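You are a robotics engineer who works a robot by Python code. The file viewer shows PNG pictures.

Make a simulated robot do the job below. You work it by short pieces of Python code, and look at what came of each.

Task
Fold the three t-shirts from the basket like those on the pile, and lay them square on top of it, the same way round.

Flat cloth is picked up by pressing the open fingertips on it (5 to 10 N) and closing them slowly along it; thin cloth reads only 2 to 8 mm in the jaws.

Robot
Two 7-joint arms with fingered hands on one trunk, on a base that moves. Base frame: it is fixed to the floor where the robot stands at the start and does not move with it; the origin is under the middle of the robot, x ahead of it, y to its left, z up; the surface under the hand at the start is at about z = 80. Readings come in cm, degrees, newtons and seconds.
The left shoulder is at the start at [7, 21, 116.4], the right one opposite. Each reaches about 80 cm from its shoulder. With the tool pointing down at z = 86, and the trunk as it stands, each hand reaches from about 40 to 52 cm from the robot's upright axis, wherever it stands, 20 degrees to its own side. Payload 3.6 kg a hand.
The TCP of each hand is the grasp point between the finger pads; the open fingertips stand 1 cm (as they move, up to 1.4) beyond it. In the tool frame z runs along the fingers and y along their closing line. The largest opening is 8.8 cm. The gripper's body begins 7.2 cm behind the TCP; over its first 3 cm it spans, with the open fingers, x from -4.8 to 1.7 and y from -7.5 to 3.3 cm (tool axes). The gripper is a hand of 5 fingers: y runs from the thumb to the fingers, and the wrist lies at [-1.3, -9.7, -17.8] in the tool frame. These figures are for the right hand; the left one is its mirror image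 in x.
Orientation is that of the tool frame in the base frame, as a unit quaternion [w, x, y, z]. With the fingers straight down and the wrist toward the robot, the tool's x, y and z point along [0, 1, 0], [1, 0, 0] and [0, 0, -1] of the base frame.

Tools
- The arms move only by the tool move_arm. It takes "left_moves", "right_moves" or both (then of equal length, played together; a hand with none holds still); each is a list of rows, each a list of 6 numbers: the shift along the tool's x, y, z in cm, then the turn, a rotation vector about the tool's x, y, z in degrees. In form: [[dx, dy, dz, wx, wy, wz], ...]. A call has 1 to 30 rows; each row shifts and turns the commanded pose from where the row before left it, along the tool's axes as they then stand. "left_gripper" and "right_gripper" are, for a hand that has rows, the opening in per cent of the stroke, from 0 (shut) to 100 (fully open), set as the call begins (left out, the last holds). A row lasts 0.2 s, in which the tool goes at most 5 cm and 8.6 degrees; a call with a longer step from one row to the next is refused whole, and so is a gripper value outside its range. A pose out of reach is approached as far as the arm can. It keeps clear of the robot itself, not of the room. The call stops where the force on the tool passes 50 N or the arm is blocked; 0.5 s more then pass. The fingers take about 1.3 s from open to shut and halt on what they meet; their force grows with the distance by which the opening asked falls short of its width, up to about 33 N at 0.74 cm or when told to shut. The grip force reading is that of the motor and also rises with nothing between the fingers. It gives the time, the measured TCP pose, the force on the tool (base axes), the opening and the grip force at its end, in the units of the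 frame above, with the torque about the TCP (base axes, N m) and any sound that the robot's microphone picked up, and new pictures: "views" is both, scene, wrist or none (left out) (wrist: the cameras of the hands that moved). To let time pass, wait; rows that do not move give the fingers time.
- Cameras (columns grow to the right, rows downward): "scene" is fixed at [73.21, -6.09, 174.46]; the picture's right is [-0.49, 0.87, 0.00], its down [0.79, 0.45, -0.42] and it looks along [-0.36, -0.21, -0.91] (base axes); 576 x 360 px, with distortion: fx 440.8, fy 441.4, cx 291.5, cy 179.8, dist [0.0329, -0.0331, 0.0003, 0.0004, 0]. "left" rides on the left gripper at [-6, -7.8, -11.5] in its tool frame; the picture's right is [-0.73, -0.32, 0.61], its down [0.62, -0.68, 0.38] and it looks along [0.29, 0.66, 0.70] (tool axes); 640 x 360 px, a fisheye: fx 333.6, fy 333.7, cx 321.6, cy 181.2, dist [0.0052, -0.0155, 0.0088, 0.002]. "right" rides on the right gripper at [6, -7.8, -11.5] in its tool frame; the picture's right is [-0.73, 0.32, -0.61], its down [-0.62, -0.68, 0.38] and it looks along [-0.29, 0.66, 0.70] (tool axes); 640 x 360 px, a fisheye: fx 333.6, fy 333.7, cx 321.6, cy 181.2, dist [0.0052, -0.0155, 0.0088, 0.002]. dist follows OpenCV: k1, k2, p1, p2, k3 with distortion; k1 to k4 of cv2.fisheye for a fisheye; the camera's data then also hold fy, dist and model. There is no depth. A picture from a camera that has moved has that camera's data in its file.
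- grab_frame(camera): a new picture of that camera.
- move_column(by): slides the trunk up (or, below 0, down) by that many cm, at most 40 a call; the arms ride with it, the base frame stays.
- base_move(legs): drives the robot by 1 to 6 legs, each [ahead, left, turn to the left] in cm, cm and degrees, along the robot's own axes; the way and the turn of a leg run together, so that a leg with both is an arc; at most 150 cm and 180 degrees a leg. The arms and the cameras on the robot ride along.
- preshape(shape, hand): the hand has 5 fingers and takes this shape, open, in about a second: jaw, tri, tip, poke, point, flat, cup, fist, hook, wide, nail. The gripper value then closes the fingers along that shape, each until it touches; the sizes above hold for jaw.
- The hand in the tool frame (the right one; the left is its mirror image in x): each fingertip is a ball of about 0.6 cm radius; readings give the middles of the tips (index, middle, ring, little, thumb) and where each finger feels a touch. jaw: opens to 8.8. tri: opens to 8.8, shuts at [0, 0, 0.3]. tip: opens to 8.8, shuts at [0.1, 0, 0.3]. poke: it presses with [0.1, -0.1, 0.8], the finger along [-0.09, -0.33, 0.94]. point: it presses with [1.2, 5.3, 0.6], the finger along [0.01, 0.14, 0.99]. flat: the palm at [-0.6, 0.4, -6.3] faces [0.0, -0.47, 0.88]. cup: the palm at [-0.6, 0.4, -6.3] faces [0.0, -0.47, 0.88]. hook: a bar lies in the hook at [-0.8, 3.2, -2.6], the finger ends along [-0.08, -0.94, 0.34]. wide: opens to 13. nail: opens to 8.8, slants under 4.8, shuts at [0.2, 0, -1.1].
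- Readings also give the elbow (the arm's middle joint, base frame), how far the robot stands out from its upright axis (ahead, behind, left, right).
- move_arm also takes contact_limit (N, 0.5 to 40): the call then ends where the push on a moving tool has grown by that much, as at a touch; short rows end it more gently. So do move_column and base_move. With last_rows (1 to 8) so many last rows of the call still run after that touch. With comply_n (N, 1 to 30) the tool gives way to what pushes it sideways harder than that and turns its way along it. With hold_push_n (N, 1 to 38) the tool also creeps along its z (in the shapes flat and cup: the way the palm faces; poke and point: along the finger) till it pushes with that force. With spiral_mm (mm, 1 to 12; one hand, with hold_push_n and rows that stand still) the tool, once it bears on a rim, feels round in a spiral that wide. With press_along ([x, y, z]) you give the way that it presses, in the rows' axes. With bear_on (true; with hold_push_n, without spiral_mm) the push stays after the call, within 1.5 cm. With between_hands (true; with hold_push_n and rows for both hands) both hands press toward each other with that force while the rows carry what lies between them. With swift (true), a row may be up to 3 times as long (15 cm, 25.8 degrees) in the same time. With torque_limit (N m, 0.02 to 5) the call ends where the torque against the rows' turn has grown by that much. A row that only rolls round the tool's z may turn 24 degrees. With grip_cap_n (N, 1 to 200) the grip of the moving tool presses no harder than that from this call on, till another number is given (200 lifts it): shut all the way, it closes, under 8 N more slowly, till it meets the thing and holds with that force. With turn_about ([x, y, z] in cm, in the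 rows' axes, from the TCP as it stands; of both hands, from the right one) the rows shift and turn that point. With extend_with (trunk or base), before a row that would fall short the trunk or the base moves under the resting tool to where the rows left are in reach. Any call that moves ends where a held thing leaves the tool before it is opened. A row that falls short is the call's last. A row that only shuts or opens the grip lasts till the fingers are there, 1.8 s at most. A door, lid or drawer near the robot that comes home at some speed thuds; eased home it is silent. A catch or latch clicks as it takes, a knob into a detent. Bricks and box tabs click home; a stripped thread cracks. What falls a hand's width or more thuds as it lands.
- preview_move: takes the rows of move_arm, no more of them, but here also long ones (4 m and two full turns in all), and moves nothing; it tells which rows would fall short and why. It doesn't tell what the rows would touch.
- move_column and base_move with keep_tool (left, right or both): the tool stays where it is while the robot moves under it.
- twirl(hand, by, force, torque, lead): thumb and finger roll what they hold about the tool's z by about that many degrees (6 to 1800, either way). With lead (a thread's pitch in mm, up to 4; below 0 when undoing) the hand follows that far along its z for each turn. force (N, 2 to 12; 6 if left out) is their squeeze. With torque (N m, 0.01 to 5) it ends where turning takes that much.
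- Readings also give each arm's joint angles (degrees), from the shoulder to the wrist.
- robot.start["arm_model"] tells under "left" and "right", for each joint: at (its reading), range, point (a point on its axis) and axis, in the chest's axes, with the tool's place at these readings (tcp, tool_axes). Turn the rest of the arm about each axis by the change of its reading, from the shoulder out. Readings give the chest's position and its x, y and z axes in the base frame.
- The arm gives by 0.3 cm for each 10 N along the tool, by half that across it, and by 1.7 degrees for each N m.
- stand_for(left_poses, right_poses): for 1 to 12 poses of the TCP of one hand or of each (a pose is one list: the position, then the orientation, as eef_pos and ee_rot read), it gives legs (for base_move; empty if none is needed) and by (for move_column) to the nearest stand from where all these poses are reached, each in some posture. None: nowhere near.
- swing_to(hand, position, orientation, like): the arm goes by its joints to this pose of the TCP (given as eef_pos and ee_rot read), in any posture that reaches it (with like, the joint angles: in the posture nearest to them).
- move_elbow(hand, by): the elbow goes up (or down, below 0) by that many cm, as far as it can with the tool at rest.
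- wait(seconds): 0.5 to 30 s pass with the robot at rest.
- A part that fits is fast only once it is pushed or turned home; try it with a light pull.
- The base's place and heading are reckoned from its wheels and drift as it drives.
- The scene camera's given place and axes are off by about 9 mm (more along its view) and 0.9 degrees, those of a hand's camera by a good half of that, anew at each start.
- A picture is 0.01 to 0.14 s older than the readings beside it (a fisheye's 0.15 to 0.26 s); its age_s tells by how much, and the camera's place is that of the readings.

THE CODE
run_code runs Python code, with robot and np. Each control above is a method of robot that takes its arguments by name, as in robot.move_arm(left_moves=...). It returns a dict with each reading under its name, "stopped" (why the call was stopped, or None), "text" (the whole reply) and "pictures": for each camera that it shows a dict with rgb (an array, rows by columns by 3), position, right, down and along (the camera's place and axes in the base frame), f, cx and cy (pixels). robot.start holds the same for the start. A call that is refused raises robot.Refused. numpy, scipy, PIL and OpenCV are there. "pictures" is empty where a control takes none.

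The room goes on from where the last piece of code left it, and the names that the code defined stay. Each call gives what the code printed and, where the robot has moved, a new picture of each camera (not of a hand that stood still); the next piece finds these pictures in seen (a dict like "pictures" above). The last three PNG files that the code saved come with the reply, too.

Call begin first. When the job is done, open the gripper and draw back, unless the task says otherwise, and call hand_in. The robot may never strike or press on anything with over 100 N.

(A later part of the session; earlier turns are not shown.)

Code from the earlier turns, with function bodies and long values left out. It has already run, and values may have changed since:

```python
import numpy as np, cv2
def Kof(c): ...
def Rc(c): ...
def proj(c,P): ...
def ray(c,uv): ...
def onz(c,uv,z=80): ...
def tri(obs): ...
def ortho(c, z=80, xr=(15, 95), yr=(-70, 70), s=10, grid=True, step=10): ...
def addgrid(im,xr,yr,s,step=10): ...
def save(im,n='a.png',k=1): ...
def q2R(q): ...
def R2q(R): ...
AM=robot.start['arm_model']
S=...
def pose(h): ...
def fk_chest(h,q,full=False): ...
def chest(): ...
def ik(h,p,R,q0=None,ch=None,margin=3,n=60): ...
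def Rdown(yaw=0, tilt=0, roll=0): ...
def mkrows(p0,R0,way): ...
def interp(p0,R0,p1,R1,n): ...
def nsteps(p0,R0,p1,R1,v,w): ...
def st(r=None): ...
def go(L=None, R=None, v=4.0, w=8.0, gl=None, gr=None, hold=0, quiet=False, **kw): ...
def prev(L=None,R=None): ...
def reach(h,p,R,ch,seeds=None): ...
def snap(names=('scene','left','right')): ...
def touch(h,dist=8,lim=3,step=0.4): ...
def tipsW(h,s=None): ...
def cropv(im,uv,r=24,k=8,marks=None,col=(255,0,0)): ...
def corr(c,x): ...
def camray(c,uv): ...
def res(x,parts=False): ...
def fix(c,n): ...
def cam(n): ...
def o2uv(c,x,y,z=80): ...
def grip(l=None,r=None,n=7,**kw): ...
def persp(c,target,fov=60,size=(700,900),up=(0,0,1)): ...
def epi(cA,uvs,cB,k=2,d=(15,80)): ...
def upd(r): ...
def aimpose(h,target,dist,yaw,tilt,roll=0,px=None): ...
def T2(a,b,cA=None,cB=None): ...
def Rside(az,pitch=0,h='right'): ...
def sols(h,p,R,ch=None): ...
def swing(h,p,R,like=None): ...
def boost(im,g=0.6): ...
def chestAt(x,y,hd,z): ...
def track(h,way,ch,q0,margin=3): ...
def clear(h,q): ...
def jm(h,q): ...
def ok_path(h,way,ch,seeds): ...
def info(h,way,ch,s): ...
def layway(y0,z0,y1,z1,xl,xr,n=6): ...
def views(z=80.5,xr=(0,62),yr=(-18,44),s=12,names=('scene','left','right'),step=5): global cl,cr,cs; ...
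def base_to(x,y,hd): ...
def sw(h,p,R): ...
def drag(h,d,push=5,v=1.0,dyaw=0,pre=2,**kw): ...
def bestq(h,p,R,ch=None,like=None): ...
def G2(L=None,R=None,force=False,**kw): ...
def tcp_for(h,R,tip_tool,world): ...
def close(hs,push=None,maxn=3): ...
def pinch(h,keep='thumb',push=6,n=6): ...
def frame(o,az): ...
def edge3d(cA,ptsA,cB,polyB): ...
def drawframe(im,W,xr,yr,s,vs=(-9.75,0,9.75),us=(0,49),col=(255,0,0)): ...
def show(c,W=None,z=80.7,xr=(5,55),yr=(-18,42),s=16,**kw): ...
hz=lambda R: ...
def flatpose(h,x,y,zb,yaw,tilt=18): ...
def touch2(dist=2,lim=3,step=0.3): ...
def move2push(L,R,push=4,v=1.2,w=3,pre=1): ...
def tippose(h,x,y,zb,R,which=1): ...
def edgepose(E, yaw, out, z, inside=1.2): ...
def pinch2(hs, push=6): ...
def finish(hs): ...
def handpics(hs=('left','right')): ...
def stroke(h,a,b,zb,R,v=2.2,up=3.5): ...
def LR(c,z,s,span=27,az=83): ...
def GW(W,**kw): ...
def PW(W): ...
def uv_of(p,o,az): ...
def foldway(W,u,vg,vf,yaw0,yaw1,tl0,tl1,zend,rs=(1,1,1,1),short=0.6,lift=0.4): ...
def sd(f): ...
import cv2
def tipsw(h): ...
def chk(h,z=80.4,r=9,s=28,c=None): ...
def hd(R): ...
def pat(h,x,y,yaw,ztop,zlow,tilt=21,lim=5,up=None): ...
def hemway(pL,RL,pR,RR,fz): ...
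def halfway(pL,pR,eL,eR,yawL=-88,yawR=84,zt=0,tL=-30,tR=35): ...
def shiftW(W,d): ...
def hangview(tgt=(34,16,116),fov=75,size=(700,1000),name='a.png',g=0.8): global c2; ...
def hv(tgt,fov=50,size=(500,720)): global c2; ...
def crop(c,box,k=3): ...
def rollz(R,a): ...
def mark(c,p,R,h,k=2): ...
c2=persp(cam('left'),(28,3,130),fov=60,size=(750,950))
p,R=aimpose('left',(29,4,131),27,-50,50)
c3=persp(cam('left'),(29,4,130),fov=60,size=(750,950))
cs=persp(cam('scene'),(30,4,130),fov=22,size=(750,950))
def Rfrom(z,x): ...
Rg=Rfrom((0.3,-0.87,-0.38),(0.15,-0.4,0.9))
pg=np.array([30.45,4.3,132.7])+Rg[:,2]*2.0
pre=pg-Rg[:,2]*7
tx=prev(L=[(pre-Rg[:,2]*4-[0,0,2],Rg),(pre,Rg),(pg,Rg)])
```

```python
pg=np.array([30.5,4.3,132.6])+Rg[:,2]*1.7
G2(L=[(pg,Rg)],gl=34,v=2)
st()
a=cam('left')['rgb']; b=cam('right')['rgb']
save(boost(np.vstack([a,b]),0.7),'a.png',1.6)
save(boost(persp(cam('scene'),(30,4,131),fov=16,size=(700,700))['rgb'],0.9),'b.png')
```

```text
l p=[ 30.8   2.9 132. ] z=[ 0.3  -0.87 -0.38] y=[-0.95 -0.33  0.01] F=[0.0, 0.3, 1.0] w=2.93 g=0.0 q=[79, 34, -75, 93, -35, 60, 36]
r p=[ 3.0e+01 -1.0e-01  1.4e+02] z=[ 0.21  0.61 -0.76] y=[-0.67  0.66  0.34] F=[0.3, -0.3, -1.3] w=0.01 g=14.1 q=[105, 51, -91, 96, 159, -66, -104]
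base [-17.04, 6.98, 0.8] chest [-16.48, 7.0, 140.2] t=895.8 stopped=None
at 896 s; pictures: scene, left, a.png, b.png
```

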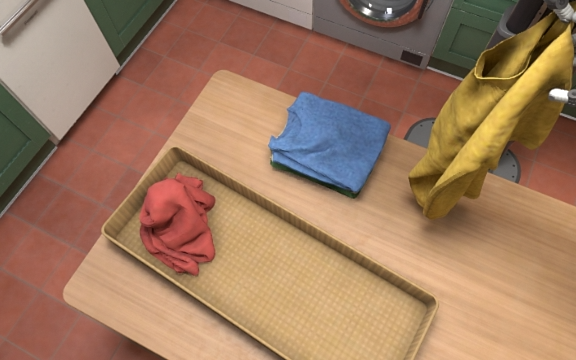

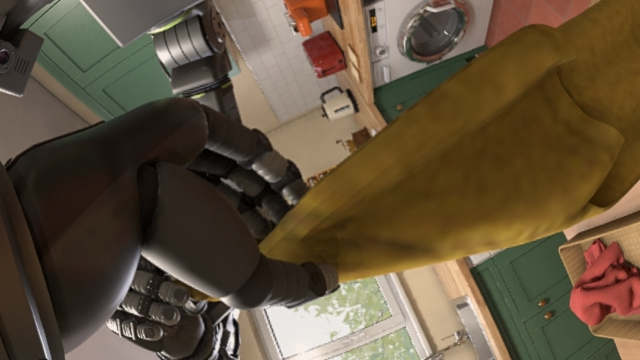

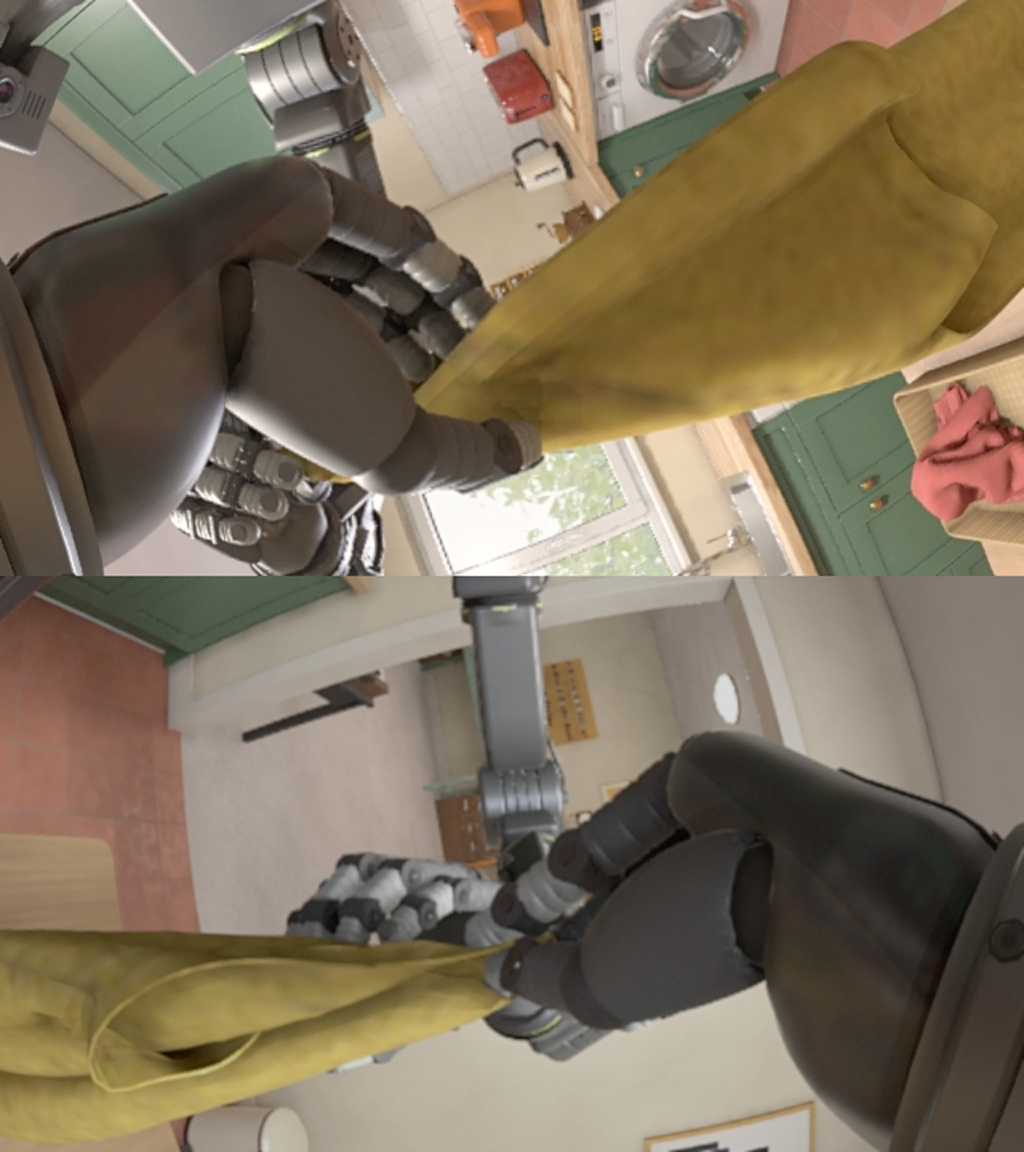

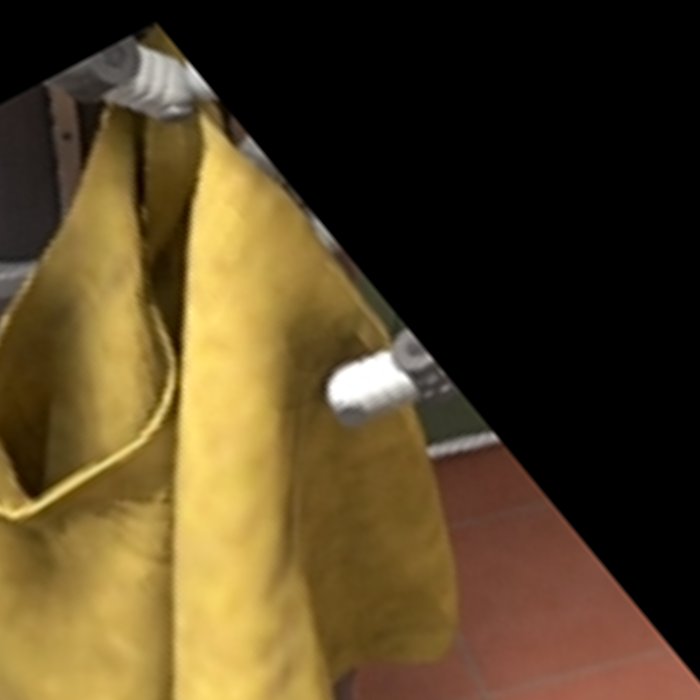

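```python
G2(L=[(pg+Rg[:,2]*0.4,Rg)],v=1)
grip(l=0,n=8,grip_cap_n=14)
st()
p,R=pose('left')
G2(L=[(p+[-0.8,2.8,1.5],R)],v=1)
st()
save(boost(cam('left')['rgb'],0.7),'a.png',1.6)
save(boost(persp(cam('scene'),(30,4,131),fov=16,size=(700,700))['rgb'],0.9),'b.png')
```

```text
l p=[ 31.3   2.5 131.8] z=[ 0.3  -0.87 -0.38] y=[-0.94 -0.33  0.01] F=[0.4, -0.7, -0.3] w=0.00 g=13.9 q=[79, 34, -76, 93, -35, 59, 36]
r p=[ 29.9  -0.2 140. ] z=[ 0.21  0.61 -0.76] y=[-0.67  0.66  0.34] F=[-0.2, -0.9, -1.1] w=0.01 g=14.0 q=[105, 51, -91, 96, 159, -66, -104]
base [-17.04, 6.99, 0.8] chest [-16.46, 6.99, 140.2] t=899.4 stopped=None
l p=[ 30.4   5.4 133.2] z=[ 0.3  -0.87 -0.38] y=[-0.94 -0.33  0.01] F=[0.0, -0.5, 0.3] w=0.00 g=13.9 q=[82, 39, -76, 96, -32, 60, 37]
r p=[ 2.99e+01 -1.00e-01  1.40e+02] z=[ 0.21  0.61 -0.76] y=[-0.67  0.66  0.34] F=[-0.1, -0.3, -0.5] w=0.01 g=14.3 q=[105, 51, -91, 95, 159, -67, -103]
base [-17.04, 6.99, 0.8] chest [-16.58, 7.07, 139.71] t=901.0 stopped=None
at 902 s; pictures: scene, left, a.png, b.png
```

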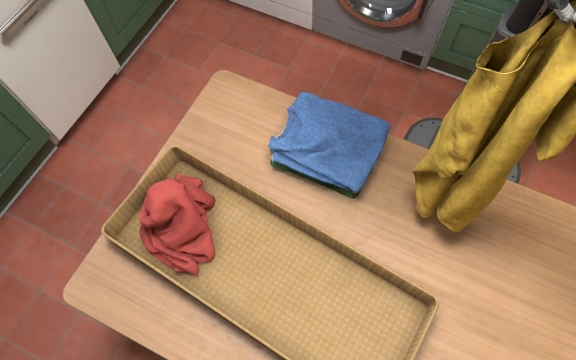

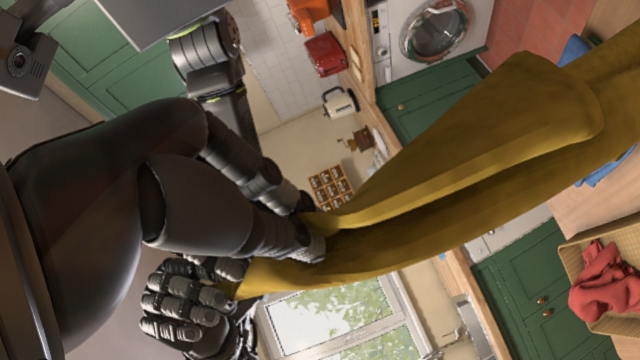

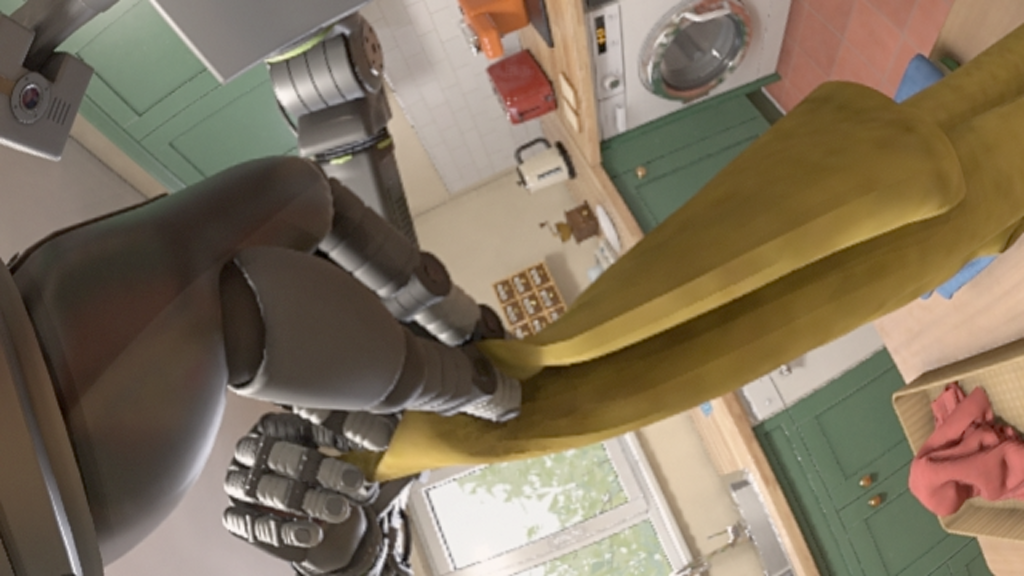

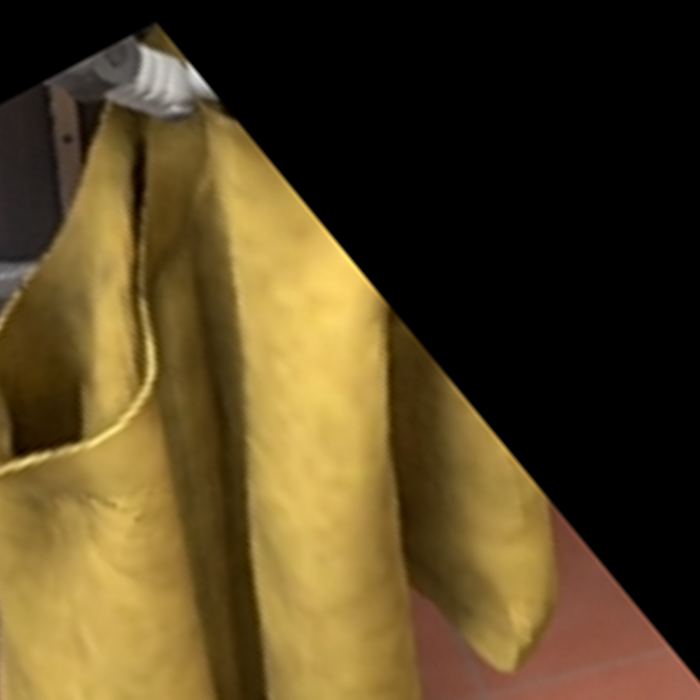

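```python
way=[(np.array([29.8,7.5,137.5]),Rdown(-158,0,52))]
print(prev(L=way).split('fingertips')[0])
G2(L=way,v=1.2,w=4)
grip(r=50,n=5)
pr,Rr=pose('right')
G2(R=[(pr+[0,-4,4],Rr),(pr+[0,-16,4],Rr)],v=2.5)
st()
G2(L=[(np.array([27,12,141.]),Rdown(-140,20,30))],v=2,w=5)
st()
```

```text
every row is in reach
left 
Traceback (most recent call last):
  File "code198", line 6, in <module>
    G2(R=[(pr+[0,-4,4],Rr),(pr+[0,-16,4],Rr)],v=2.5)
    ~~^^^^^^^^^^^^^^^^^^^^^^^^^^^^^^^^^^^^^^^^^^^^^^
  File "code50", line 25, in G2
    if not tx.startswith('every') and not force: raise RuntimeError('\n'.join(l for l in tx.split('\n') if 'fingertips' not in l))
                                                 ^^^^^^^^^^^^^^^^^^^^^^^^^^^^^^^^^^^^^^^^^^^^^^^^^^^^^^^^^^^^^^^^^^^^^^^^^^^^^^^^^
RuntimeError: right hand would fall short: row 2 (row 2: joint 5, 6 at its end (1 is at the shoulder); short by 7.2 cm and 0.0 degrees; no clear posture reaches the last pose from here; it does with the base 0.0 cm ahead and -10.0 to the left; it does with the tool turned by [-11.0, -7.0, -8.0] degrees about the base axes; with extend_with the robot looks for a place from which the rows are in reach)
at 908 s; pictures: scene, right, left
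```

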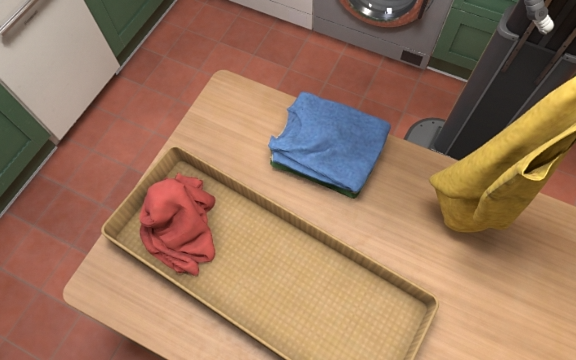

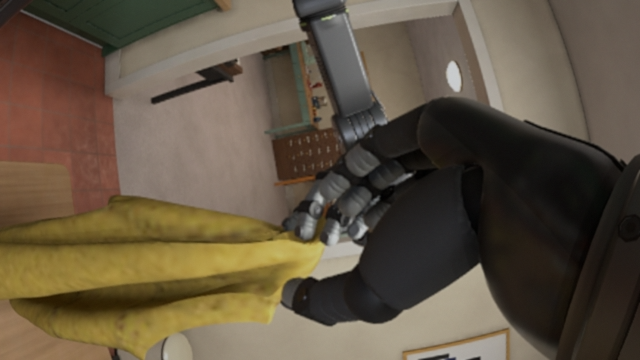

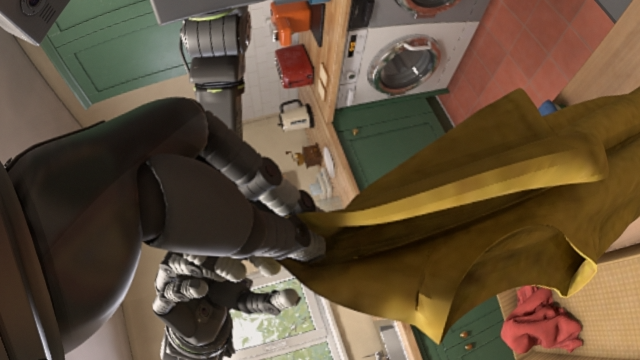

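```python
G2(R=[(np.array([30,-4,143.]),Rdown(130,22,-30)),(np.array([29,-10,142.]),Rdown(100,42)),(np.array([27,-15,134.]),Rdown(78,48))],v=3)
way=[(np.array([28,11,140.]),Rdown(-165,-18,38)),(np.array([25,14,140.]),Rdown(-195,-48,22))]
print(prev(L=way).split('fingertips')[0])
G2(L=way,v=2,w=6)
upd(robot.wait(seconds=1))
G=pose('left')[0]
c2=persp(cam('right'),(25,14,122),fov=50,size=(700,1000)); 
cs=persp(cam('scene'),(25,10,118),fov=28,size=(700,1000))
save(np.hstack([boost(c2['rgb'],0.9),boost(cs['rgb'],0.9)]),'a.png'); st()
```

```text
every row is in reach
left 
l p=[ 25.   14.  140.2] z=[ 0.56 -0.54 -0.62] y=[-0.65  0.18 -0.74] F=[-0.2, -0.8, -0.1] w=0.00 g=13.5 q=[135, 42, -105, 116, -50, 72, 38]
r p=[ 26.8 -15.2 134.3] z=[ 0.16  0.72 -0.67] y=[0.14 0.66 0.74] F=[0.3, 0.1, -0.1] w=4.38 g=0.1 q=[36, 82, -32, 110, 164, -54, -79]
base [-17.04, 6.99, 0.8] chest [-16.71, 7.01, 139.49] t=918.8 stopped=None
at 920 s; pictures: scene, right, left, a.png
```

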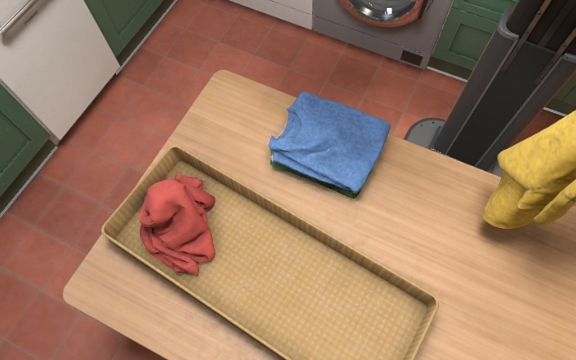

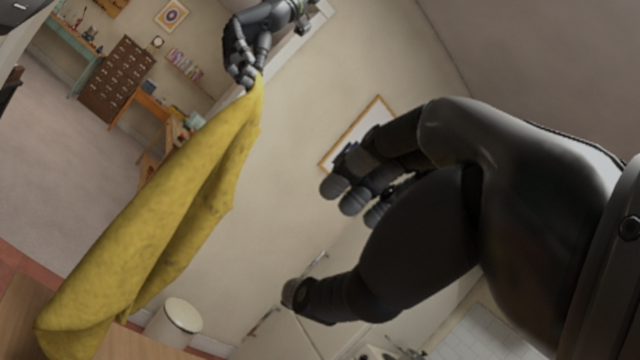

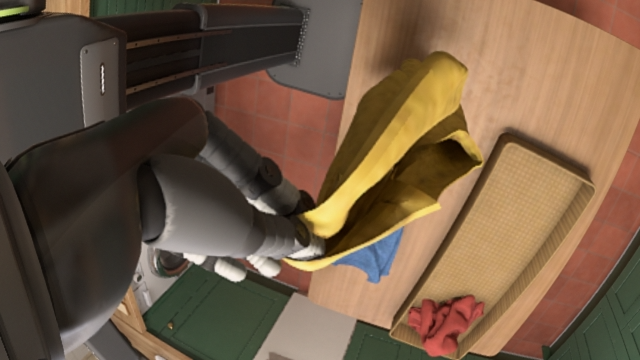

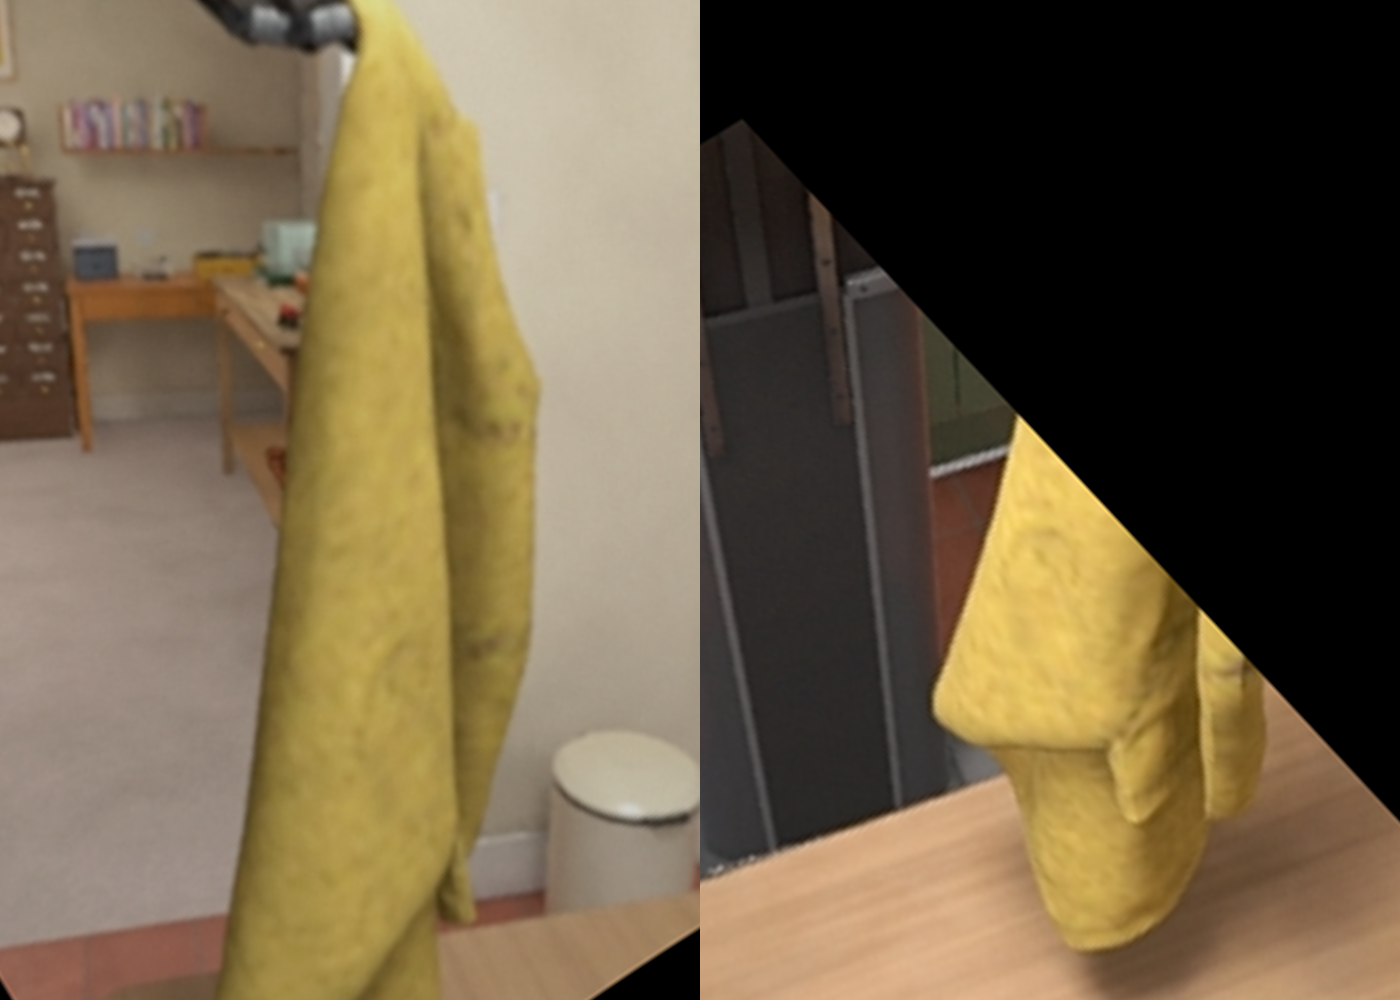

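```python
way=[(np.array([28,13,140.]),Rdown(-165,-18,38)),(np.array([28,13,140.]),Rdown(-135,20,30)),(np.array([27,14,140.]),Rdown(-105,42,0)),(np.array([29,16,140.]),Rdown(-65,52)),(np.array([34,18,140.]),Rdown(-25,56)),(np.array([38,20,140.]),Rdown(5,60)),(np.array([39,22,140.]),Rdown(25,62))]
print(prev(L=way).split('fingertips')[0])
G2(L=way[:5],w=7.5)
upd(robot.wait(seconds=0.7))
a=persp(cam('right'),(34,18,120),fov=45,size=(600,1000))
print(prev(L=way[5:]).split('fingertips')[0])
save(boost(a['rgb'],0.9),'a.png'); st()
```

```text
every row is in reach
left 
every row is in reach
left 
l p=[ 34.1  18.  140.1] z=[ 0.75 -0.35 -0.56] y=[ 0.5  -0.24  0.83] F=[0.4, 0.7, 0.4] w=0.00 g=14.0 q=[90, 64, -84, 139, 3, -49, 88]
r p=[ 26.8 -15.2 134.3] z=[ 0.16  0.72 -0.67] y=[0.14 0.66 0.74] F=[0.1, 1.2, 0.2] w=4.38 g=0.0 q=[36, 82, -32, 110, 164, -54, -79]
base [-17.04, 6.98, 0.8] chest [-16.72, 6.97, 139.66] t=928.9 stopped=None
at 930 s; pictures: scene, left, a.png
```

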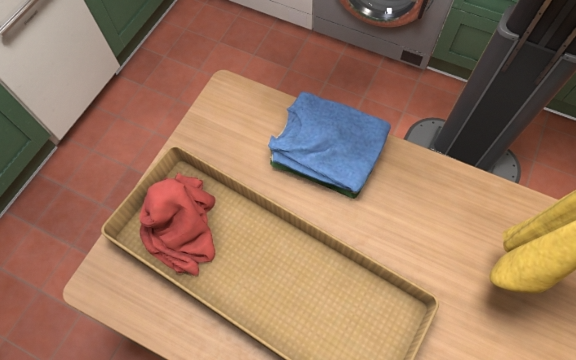

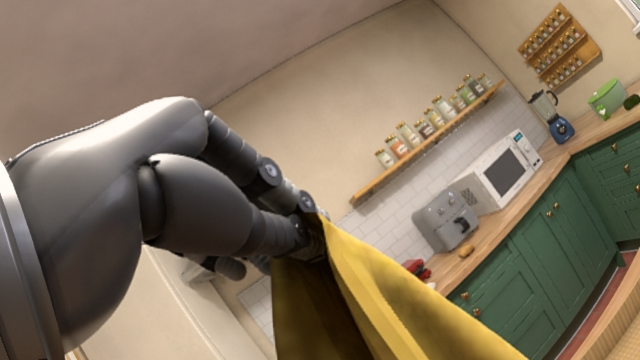

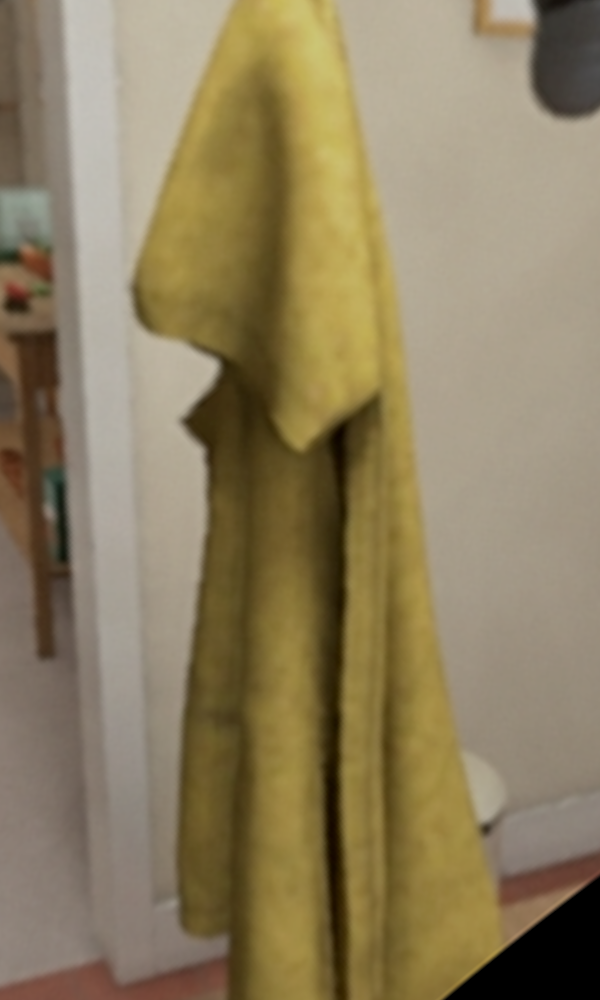

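```python
G2(L=way[5:],w=7)
upd(robot.wait(seconds=1))
G=pose('left')[0]
tg=(36,21,117)
for yaw,tilt,d in [(70,45,32),(30,45,30),(40,45,32)]:
    p,R=aimpose('right',tg,d,yaw,tilt); print(np.round(p,1),bestq('right',p,R))
p,R=aimpose('right',tg,32,70,45)
sw('right',p,R)
c2=persp(cam('right'),tg,fov=55,size=(700,1000)); save(boost(c2['rgb'],0.8),'a.png'); st()
```

```text
[ 35.2   3.  124.1] [  92.77425631   52.51683196 -111.44109224  106.0944961    30.40232831
   18.53040911   52.13302898]
[ 25.5   8.7 123.5] None
[ 26.4   5.8 124.1] None
l p=[ 38.8  21.9 139.9] z=[ 0.8   0.37 -0.47] y=[0.43 0.2  0.88] F=[0.4, -0.7, -0.4] w=0.00 g=13.3 q=[33, -1, -29, 125, -52, -77, 29]
r p=[ 35.2   3.1 124.1] z=[ 0.25  0.66 -0.71] y=[0.24 0.66 0.71] F=[-0.1, 0.0, 0.0] w=4.37 g=0.1 q=[91, 53, -109, 107, 28, 18, 54]
base [-17.04, 6.98, 0.8] chest [-16.55, 6.89, 139.64] t=939.6 stopped=None
at 940 s; pictures: scene, right, left, a.png
```

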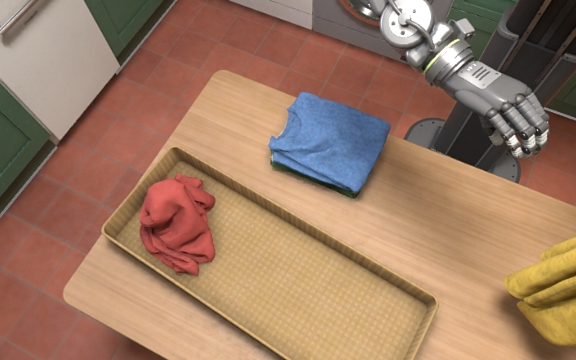

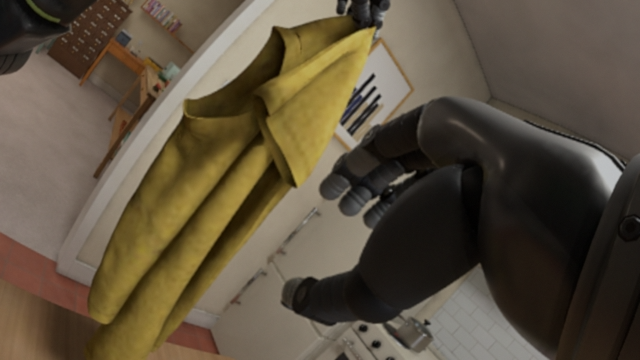

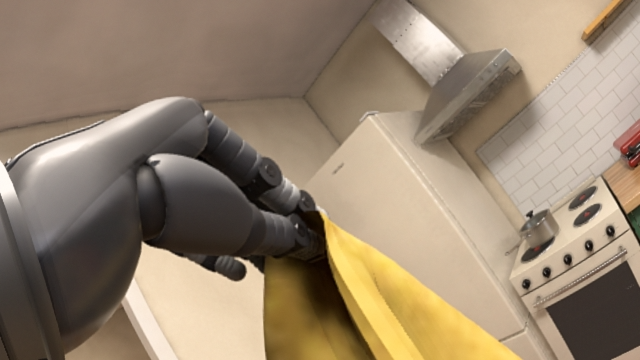

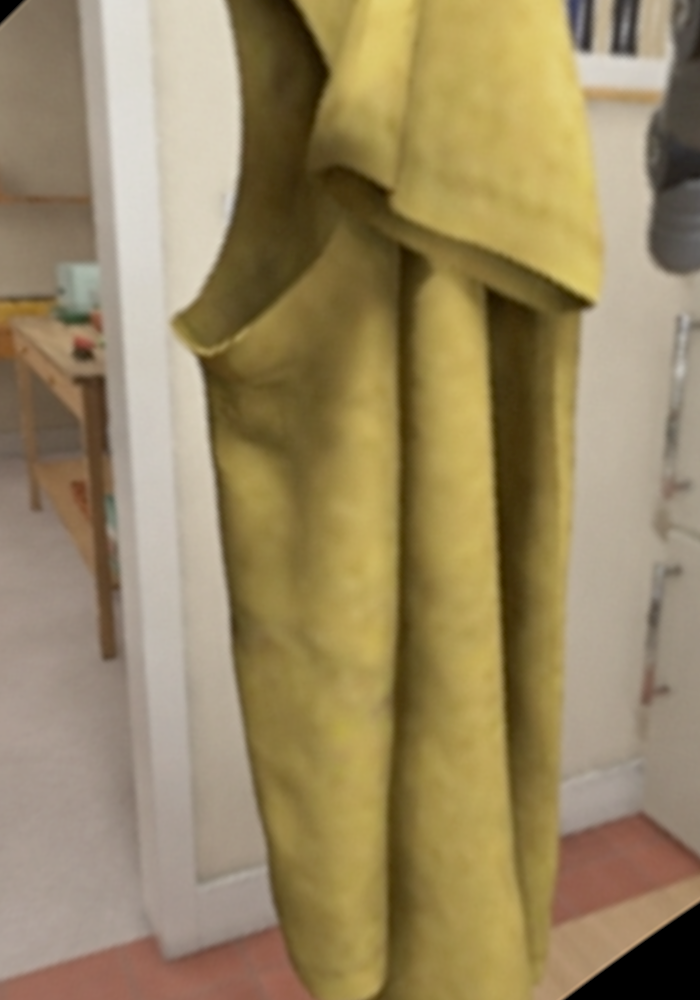

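```python
way=[(np.array([38,20,140.]),Rdown(55,35,-35)),(np.array([36,17,140.]),Rdown(85,10,-55))]
print(prev(L=way,R=[(np.array([32,-6,124.]),pose('right')[1])]*2).split('fingertips')[0])
G2(L=way,R=[(np.array([32,-4,124.]),pose('right')[1])]*2,w=6)
upd(robot.wait(seconds=1))
G=pose('left')[0]; tg=(34,14,118)
c2=persp(cam('right'),tg,fov=55,size=(700,1000)); save(boost(c2['rgb'],0.8),'a.png'); st()
```

```text
left hand would fall short: row 1, 2 (row 1: the arm would meet the robot's body; short by 1.0 cm and 17.0 degrees; another posture of the arm reaches the last pose; with extend_with the robot looks for a place from which the rows are in reach)
left 
Traceback (most recent call last):
  File "code202", line 3, in <module>
    G2(L=way,R=[(np.array([32,-4,124.]),pose('right')[1])]*2,w=6)
    ~~^^^^^^^^^^^^^^^^^^^^^^^^^^^^^^^^^^^^^^^^^^^^^^^^^^^^^^^^^^^
  File "code50", line 25, in G2
    if not tx.startswith('every') and not force: raise RuntimeError('\n'.join(l for l in tx.split('\n') if 'fingertips' not in l))
                                                 ^^^^^^^^^^^^^^^^^^^^^^^^^^^^^^^^^^^^^^^^^^^^^^^^^^^^^^^^^^^^^^^^^^^^^^^^^^^^^^^^^
RuntimeError: left hand would fall short: row 1, 2 (row 1: the arm would meet the robot's body; short by 1.0 cm and 17.0 degrees; another posture of the arm reaches the last pose; with extend_with the robot looks for a place from which the rows are in reach)
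at 940 s; pictures: scene
```

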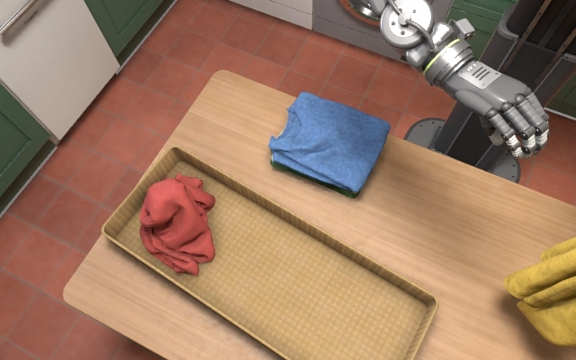

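```python
print(S['trunk travel left (down, up)'])
for pos in [(40,22,140),(44,24,139),(46,18,138),(42,28,140)]:
    for a,b in [((45,42,-45),(70,12,-68)),((40,45,-35),(60,25,-55))]:
        way=[(np.array(pos,float),Rdown(*a)),(np.array(pos,float),Rdown(*b))]
        R=way[1][1]
        print(pos,b,np.round(R[:,1],2),np.round(R[:,2],2),prev(L=way).split('\n')[0][:130])
```

```text
[-93.3, 0.7]
(40, 22, 140) (70, 12, -68) [0.33 0.92 0.21] [ 0.9  -0.24 -0.37] left hand would fall short: row 2 (row 2: the arm would meet the robot's body; short by 0.0 cm and 7.0 degrees; the last pose is i
(40, 22, 140) (60, 25, -55) [0.45 0.78 0.42] [ 0.83 -0.2  -0.52] left hand would fall short: row 2 (row 2: the arm would meet the robot's body; short by 0.0 cm and 7.0 degrees; the last pose is i
(44, 24, 139) (70, 12, -68) [0.33 0.92 0.21] [ 0.9  -0.24 -0.37] every row is in reach
(44, 24, 139) (60, 25, -55) [0.45 0.78 0.42] [ 0.83 -0.2  -0.52] every row is in reach
(46, 18, 138) (70, 12, -68) [0.33 0.92 0.21] [ 0.9  -0.24 -0.37] every row is in reach
(46, 18, 138) (60, 25, -55) [0.45 0.78 0.42] [ 0.83 -0.2  -0.52] every row is in reach
(42, 28, 140) (70, 12, -68) [0.33 0.92 0.21] [ 0.9  -0.24 -0.37] every row is in reach
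(42, 28, 140) (60, 25, -55) [0.45 0.78 0.42] [ 0.83 -0.2  -0.52] every row is in reach
at 940 s; pictures: scene
```

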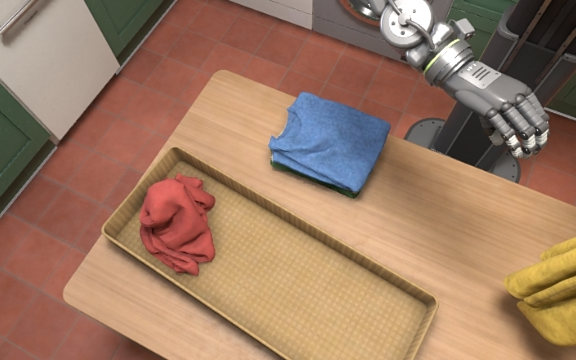

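```python
way=[(np.array([44,22,140.]),Rdown(45,42,-45)),(np.array([46,19,140.]),Rdown(72,12,-68))]
G2(L=way,w=6)
upd(robot.wait(seconds=1))
G=pose('left')[0]; tg=(44,17,118)
c2=persp(cam('right'),tg,fov=55,size=(700,1000)); save(boost(c2['rgb'],0.8),'a.png'); st()
```

```text
l p=[ 46.1  18.9 140. ] z=[ 0.91 -0.2  -0.37] y=[0.29 0.93 0.21] F=[-0.5, 0.1, -0.4] w=0.00 g=13.6 q=[42, -12, -18, 109, -44, -82, 89]
r p=[ 35.2   3.1 124.1] z=[ 0.24  0.67 -0.7 ] y=[0.24 0.66 0.71] F=[0.1, 0.8, -0.9] w=4.37 g=0.1 q=[91, 53, -109, 107, 28, 18, 54]
base [-17.04, 6.98, 0.8] chest [-16.5, 6.85, 139.61] t=944.2 stopped=None
at 945 s; pictures: scene, left, a.png
```

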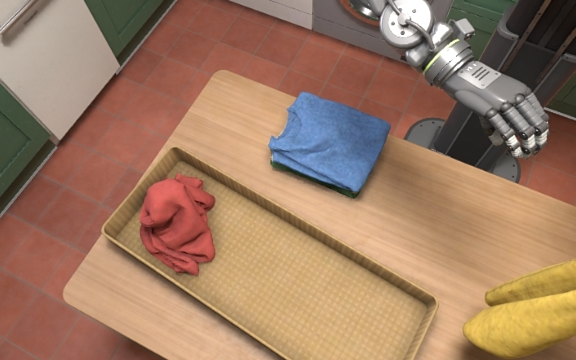

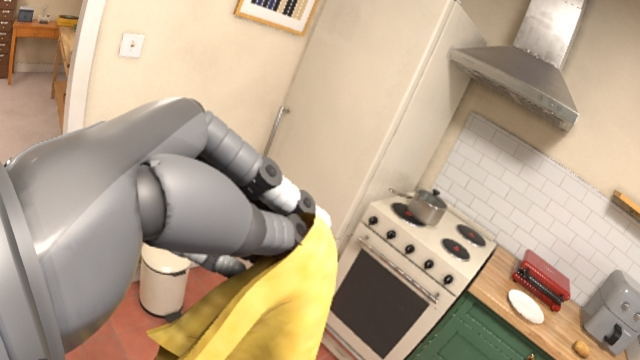

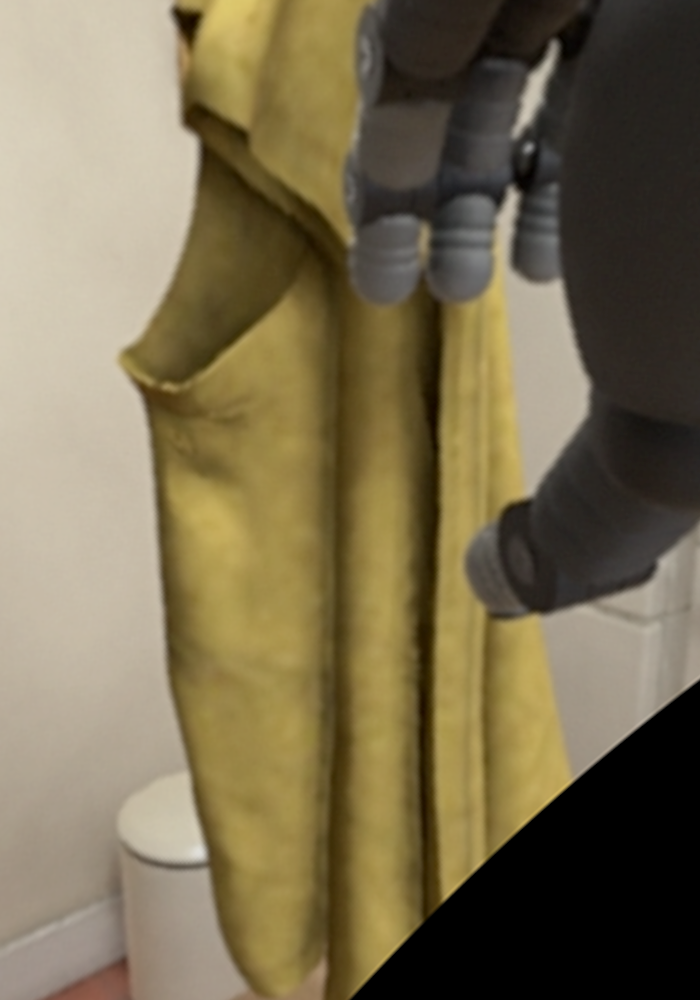

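```python
for az in (0,10,20,30,45):
    R=Rside(az,15); d=np.array([np.cos(np.radians(az)),np.sin(np.radians(az)),0])
    for back in (0,11):
        p=np.array([42,18,112.])-R[:,2]*back
        q=bestq('right',p,R); print(az,back,np.round(R[:,2],2),np.round(R[:,0],2),None if q is None else np.round(q))
print(AM['right']['range'])
```

```text
0 0 [ 0.97  0.   -0.26] [0.26 0.   0.97] None
0 11 [ 0.97  0.   -0.26] [0.26 0.   0.97] None
10 0 [ 0.95  0.17 -0.26] [0.25 0.04 0.97] None
10 11 [ 0.95  0.17 -0.26] [0.25 0.04 0.97] None
20 0 [ 0.91  0.33 -0.26] [0.24 0.09 0.97] [ 29. -15. -56.  67. 120.  78. -18.]
20 11 [ 0.91  0.33 -0.26] [0.24 0.09 0.97] [  7. -12. -53.  98. 106.  78. -34.]
30 0 [ 0.84  0.48 -0.26] [0.22 0.13 0.97] [ 36.  -4. -68.  76. 135.  76. -17.]
30 11 [ 0.84  0.48 -0.26] [0.22 0.13 0.97] [ 13.   1. -57. 106. 122.  76. -35.]
45 0 [ 0.68  0.68 -0.26] [0.18 0.18 0.97] [ 17.  -9. -41.  85. -52. -44. 137.]
45 11 [ 0.68  0.68 -0.26] [0.18 0.18 0.97] [  6.   6. -43. 113. -43. -53. 129.]
[[-66.0, 170.0], [-23.0, 147.0], [-147.0, 147.0], [2.0, 144.0], [-164.0, 164.0], [-81.0, 81.0], [-172.0, 172.0]]
at 945 s; pictures: none, as the robot has not moved
```

```python
R=Rside(45,15); p=np.array([40,16,115.])-R[:,2]*13
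q=bestq('right',p,R); print(p,q)
G2(R=[(np.array([30,-4,120.]),Rdown(70,45))])
swing('right',p,R,like=[6,6,-43,113,-43,-53,129])
c3=persp(cam('right'),(42,18,117),fov=70,size=(800,1000)); save(boost(c3['rgb'],0.7),'a.png'); st(); print(c3['position'],c2['position'])
```

```text
[ 31.12083488   7.12083488 118.36464759] [  6.80712785  15.66239678 -46.268784   127.15938127 -38.19472136
 -62.59190748 128.72902019]
Traceback (most recent call last):
  File "code206", line 4, in <module>
    swing('right',p,R,like=[6,6,-43,113,-43,-53,129])
    ~~~~~^^^^^^^^^^^^^^^^^^^^^^^^^^^^^^^^^^^^^^^^^^^^
  File "code35", line 5, in swing
    return upd(robot.swing_to(**a))
               ~~~~~~~~~~~~~~^^^^^
Refused: it found no way there; nothing moved
at 948 s; pictures: scene, right
```

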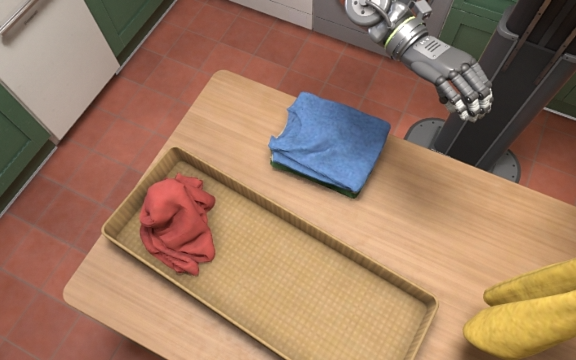

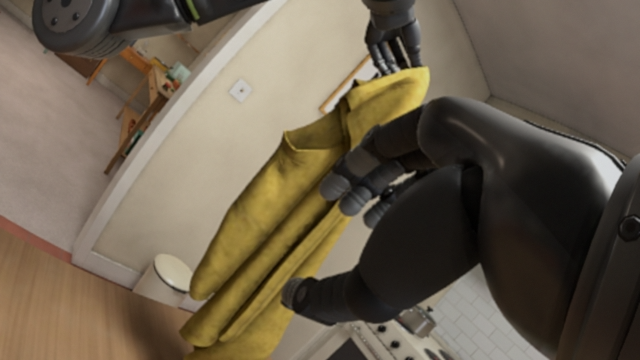

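```python
print(S['left_elbow'])
for yaw,tilt,roll in [(-222,-60,10),(-245,-62,0),(-265,-62,0),(-280,-62,0),(-265,-62,-25),(-285,-55,-30),(-300,-45,-45)]:
    R=Rdown(yaw,tilt,roll)
    for p in [(24,12,138),(30,8,138)]:
        q,e=ik('left',np.array(p,float),R,[135,42,-105,116,-50,72,38]); q2,e2=ik('left',np.array(p,float),R,[124,48,-96,123,114,-71,-156])
        print(yaw,tilt,roll,p,np.round(R[:,2],2),np.round(q),round(e,1),np.round(q2),round(e2,1))
```

```text
[11.93, 21.36, 119.29]
-222 -60 10 (24, 12, 138) [ 0.52 -0.7  -0.49] [ 133.   45. -105.  126.  -62.   64.   27.] 0.0 [ 125.   46.  -96.  126.  114.  -69. -150.] 0.0
-222 -60 10 (30, 8, 138) [ 0.52 -0.7  -0.49] [ 128.   34. -105.  111.  -63.   63.   23.] 0.0 [ 121.   35.  -97.  111.  112.  -68. -155.] 0.0
-245 -62 0 (24, 12, 138) [ 0.37 -0.8  -0.47] [ 129.   47. -102.  125.  -63.   65.   10.] 0.0 [ 122.   48.  -94.  125.  113.  -69. -167.] 0.0
-245 -62 0 (30, 8, 138) [ 0.37 -0.8  -0.47] [ 124.   36. -102.  110.  -64.   64.    6.] 0.0 [ 110.   37.  -85.  110.  106.  -75. -169.] 0.0
-265 -62 0 (24, 12, 138) [ 0.08 -0.88 -0.47] [122.  48. -97. 118. -57.  70. -16.] 0.0 [ 104.   46.  -75.  128.  106.  -78. -169.] 4.8
-265 -62 0 (30, 8, 138) [ 0.08 -0.88 -0.47] [118.  36. -97. 103. -58.  70. -21.] 0.0 [ 102.   36.  -77.  116.  100.  -78. -169.] 5.8
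-280 -62 0 (24, 12, 138) [-0.15 -0.87 -0.47] [117.  46. -94. 112. -53.  76. -35.] 0.0 [ 103.   44.  -73.  131.  104.  -78. -169.] 9.2
-280 -62 0 (30, 8, 138) [-0.15 -0.87 -0.47] [114.  34. -94.  96. -54.  77. -39.] 0.0 [ 101.   35.  -75.  120.   98.  -78. -169.] 10.3
-265 -62 -25 (24, 12, 138) [ 0.49 -0.76 -0.43] [ 134.   46. -106.  132.  -76.   61.   20.] 0.0 [ 126.   47.  -96.  132.  101.  -67. -158.] 0.0
-265 -62 -25 (30, 8, 138) [ 0.49 -0.76 -0.43] [ 129.   35. -106.  118.  -77.   59.   16.] 0.0 [ 122.   37.  -98.  118.   99.  -65. -162.] 0.0
-285 -55 -30 (24, 12, 138) [ 0.3  -0.81 -0.5 ] [ 130.   47. -102.  129.  -74.   65.   -1.] 0.0 [ 113.   46.  -82.  133.   96.  -78. -169.] 1.8
-285 -55 -30 (30, 8, 138) [ 0.3  -0.81 -0.5 ] [ 126.   36. -103.  115.  -75.   63.   -5.] 0.0 [ 111.   36.  -86.  120.   90.  -77. -169.] 2.8
-300 -45 -45 (24, 12, 138) [ 0.36 -0.79 -0.5 ] [ 134.   46. -105.  136.  -87.   64.    3.] 0.0 [ 142.   42. -113.  138.   90.  -59. -169.] 1.5
-300 -45 -45 (30, 8, 138) [ 0.36 -0.79 -0.5 ] [ 130.   35. -106.  122.  -89.   61.   -1.] 0.0 [ 146.   28. -124.  126.   90.  -45. -169.] 2.0
at 948 s; pictures: none, as the robot has not moved
```

```python
way=[(np.array([44,22,140.]),Rdown(45,42,-45)),(np.array([40,22,140.]),Rdown(22,60)),(np.array([34,18,140.]),Rdown(-25,56)),(np.array([29,17,140.]),Rdown(-65,52)),(np.array([27,15,140.]),Rdown(-100,44,0))]
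G2(R=[(np.array([28,-16,128.]),Rdown(75,46))])
G2(L=way,w=8)
st()
way2=[(np.array([28,13,140.]),Rdown(-135,20,30)),(np.array([28,13,140.]),Rdown(-165,-18,38)),(np.array([26,13,140.]),Rdown(-195,-48,22)),(np.array([25,13,140.]),Rdown(-228,-60,5)),(np.array([25,13,139.]),Rdown(-265,-62,-8))]
print(prev(L=way2).split('fingertips')[0])
```

```text
l p=[ 27.   15.  139.8] z=[-0.12 -0.69 -0.72] y=[-0.14 -0.71  0.7 ] F=[0.0, 0.2, -0.1] w=0.00 g=14.4 q=[55, 36, -25, 102, 127, -77, -42]
r p=[ 27.8 -16.  128.1] z=[ 0.19  0.69 -0.7 ] y=[0.18 0.67 0.72] F=[-0.4, 0.1, 0.3] w=4.37 g=0.1 q=[108, 84, -121, 108, -1, 50, 80]
base [-17.04, 6.98, 0.8] chest [-16.7, 6.91, 139.65] t=957.4 stopped=None
left hand would fall short: row 5 (row 5: joint 6, 7 at its end (1 is at the shoulder); short by 0.3 cm and 9.0 degrees; another posture of the arm reaches the last pose; with extend_with the robot looks for a place from which the rows are in reach)
left
at 958 s; pictures: scene, right, left
```

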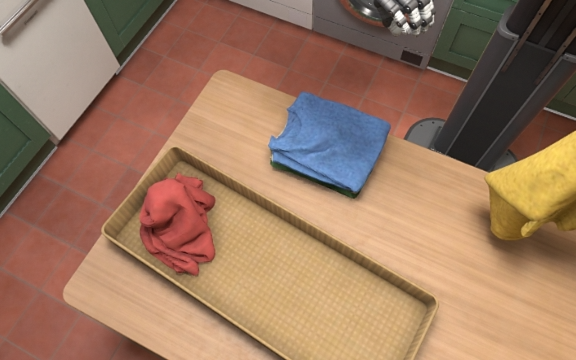

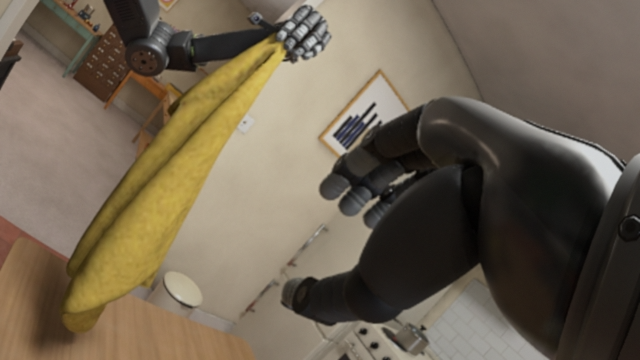

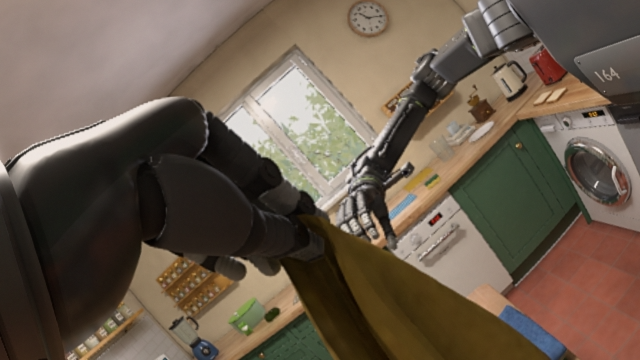

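```python
G2(L=[(np.array([30,18,140.]),Rdown(-58,48))],w=8)
st()
p,R=np.array([29,16,140.]),Rdown(-75,48)
q,e=ik('left',p,R,[107,56,-113,99,14,46,78]); print(np.round(q),e)
q,e=ik('left',pose('left')[0],pose('left')[1],[107,56,-113,99,14,46,78]); print(np.round(q),e)
```

```text
l p=[ 29.9  18.1 140.1] z=[ 0.39 -0.63 -0.67] y=[ 0.36 -0.57  0.74] F=[-0.2, 0.1, -1.0] w=0.00 g=13.9 q=[46, 59, -26, 127, 93, -37, -5]
r p=[ 27.7 -16.  128.1] z=[ 0.19  0.69 -0.7 ] y=[0.18 0.67 0.72] F=[0.5, 0.3, 0.8] w=4.37 g=0.0 q=[108, 84, -121, 108, -1, 50, 80]
base [-17.04, 6.98, 0.8] chest [-16.71, 7.05, 139.73] t=963.0 stopped=None
[ 121.   64. -117.  117.   10.   27.   89.] 0.0005630405173134692
[ 131.   70. -126.  127.    9.    6.   93.] 0.003988150421656242
at 963 s; pictures: scene, left
```

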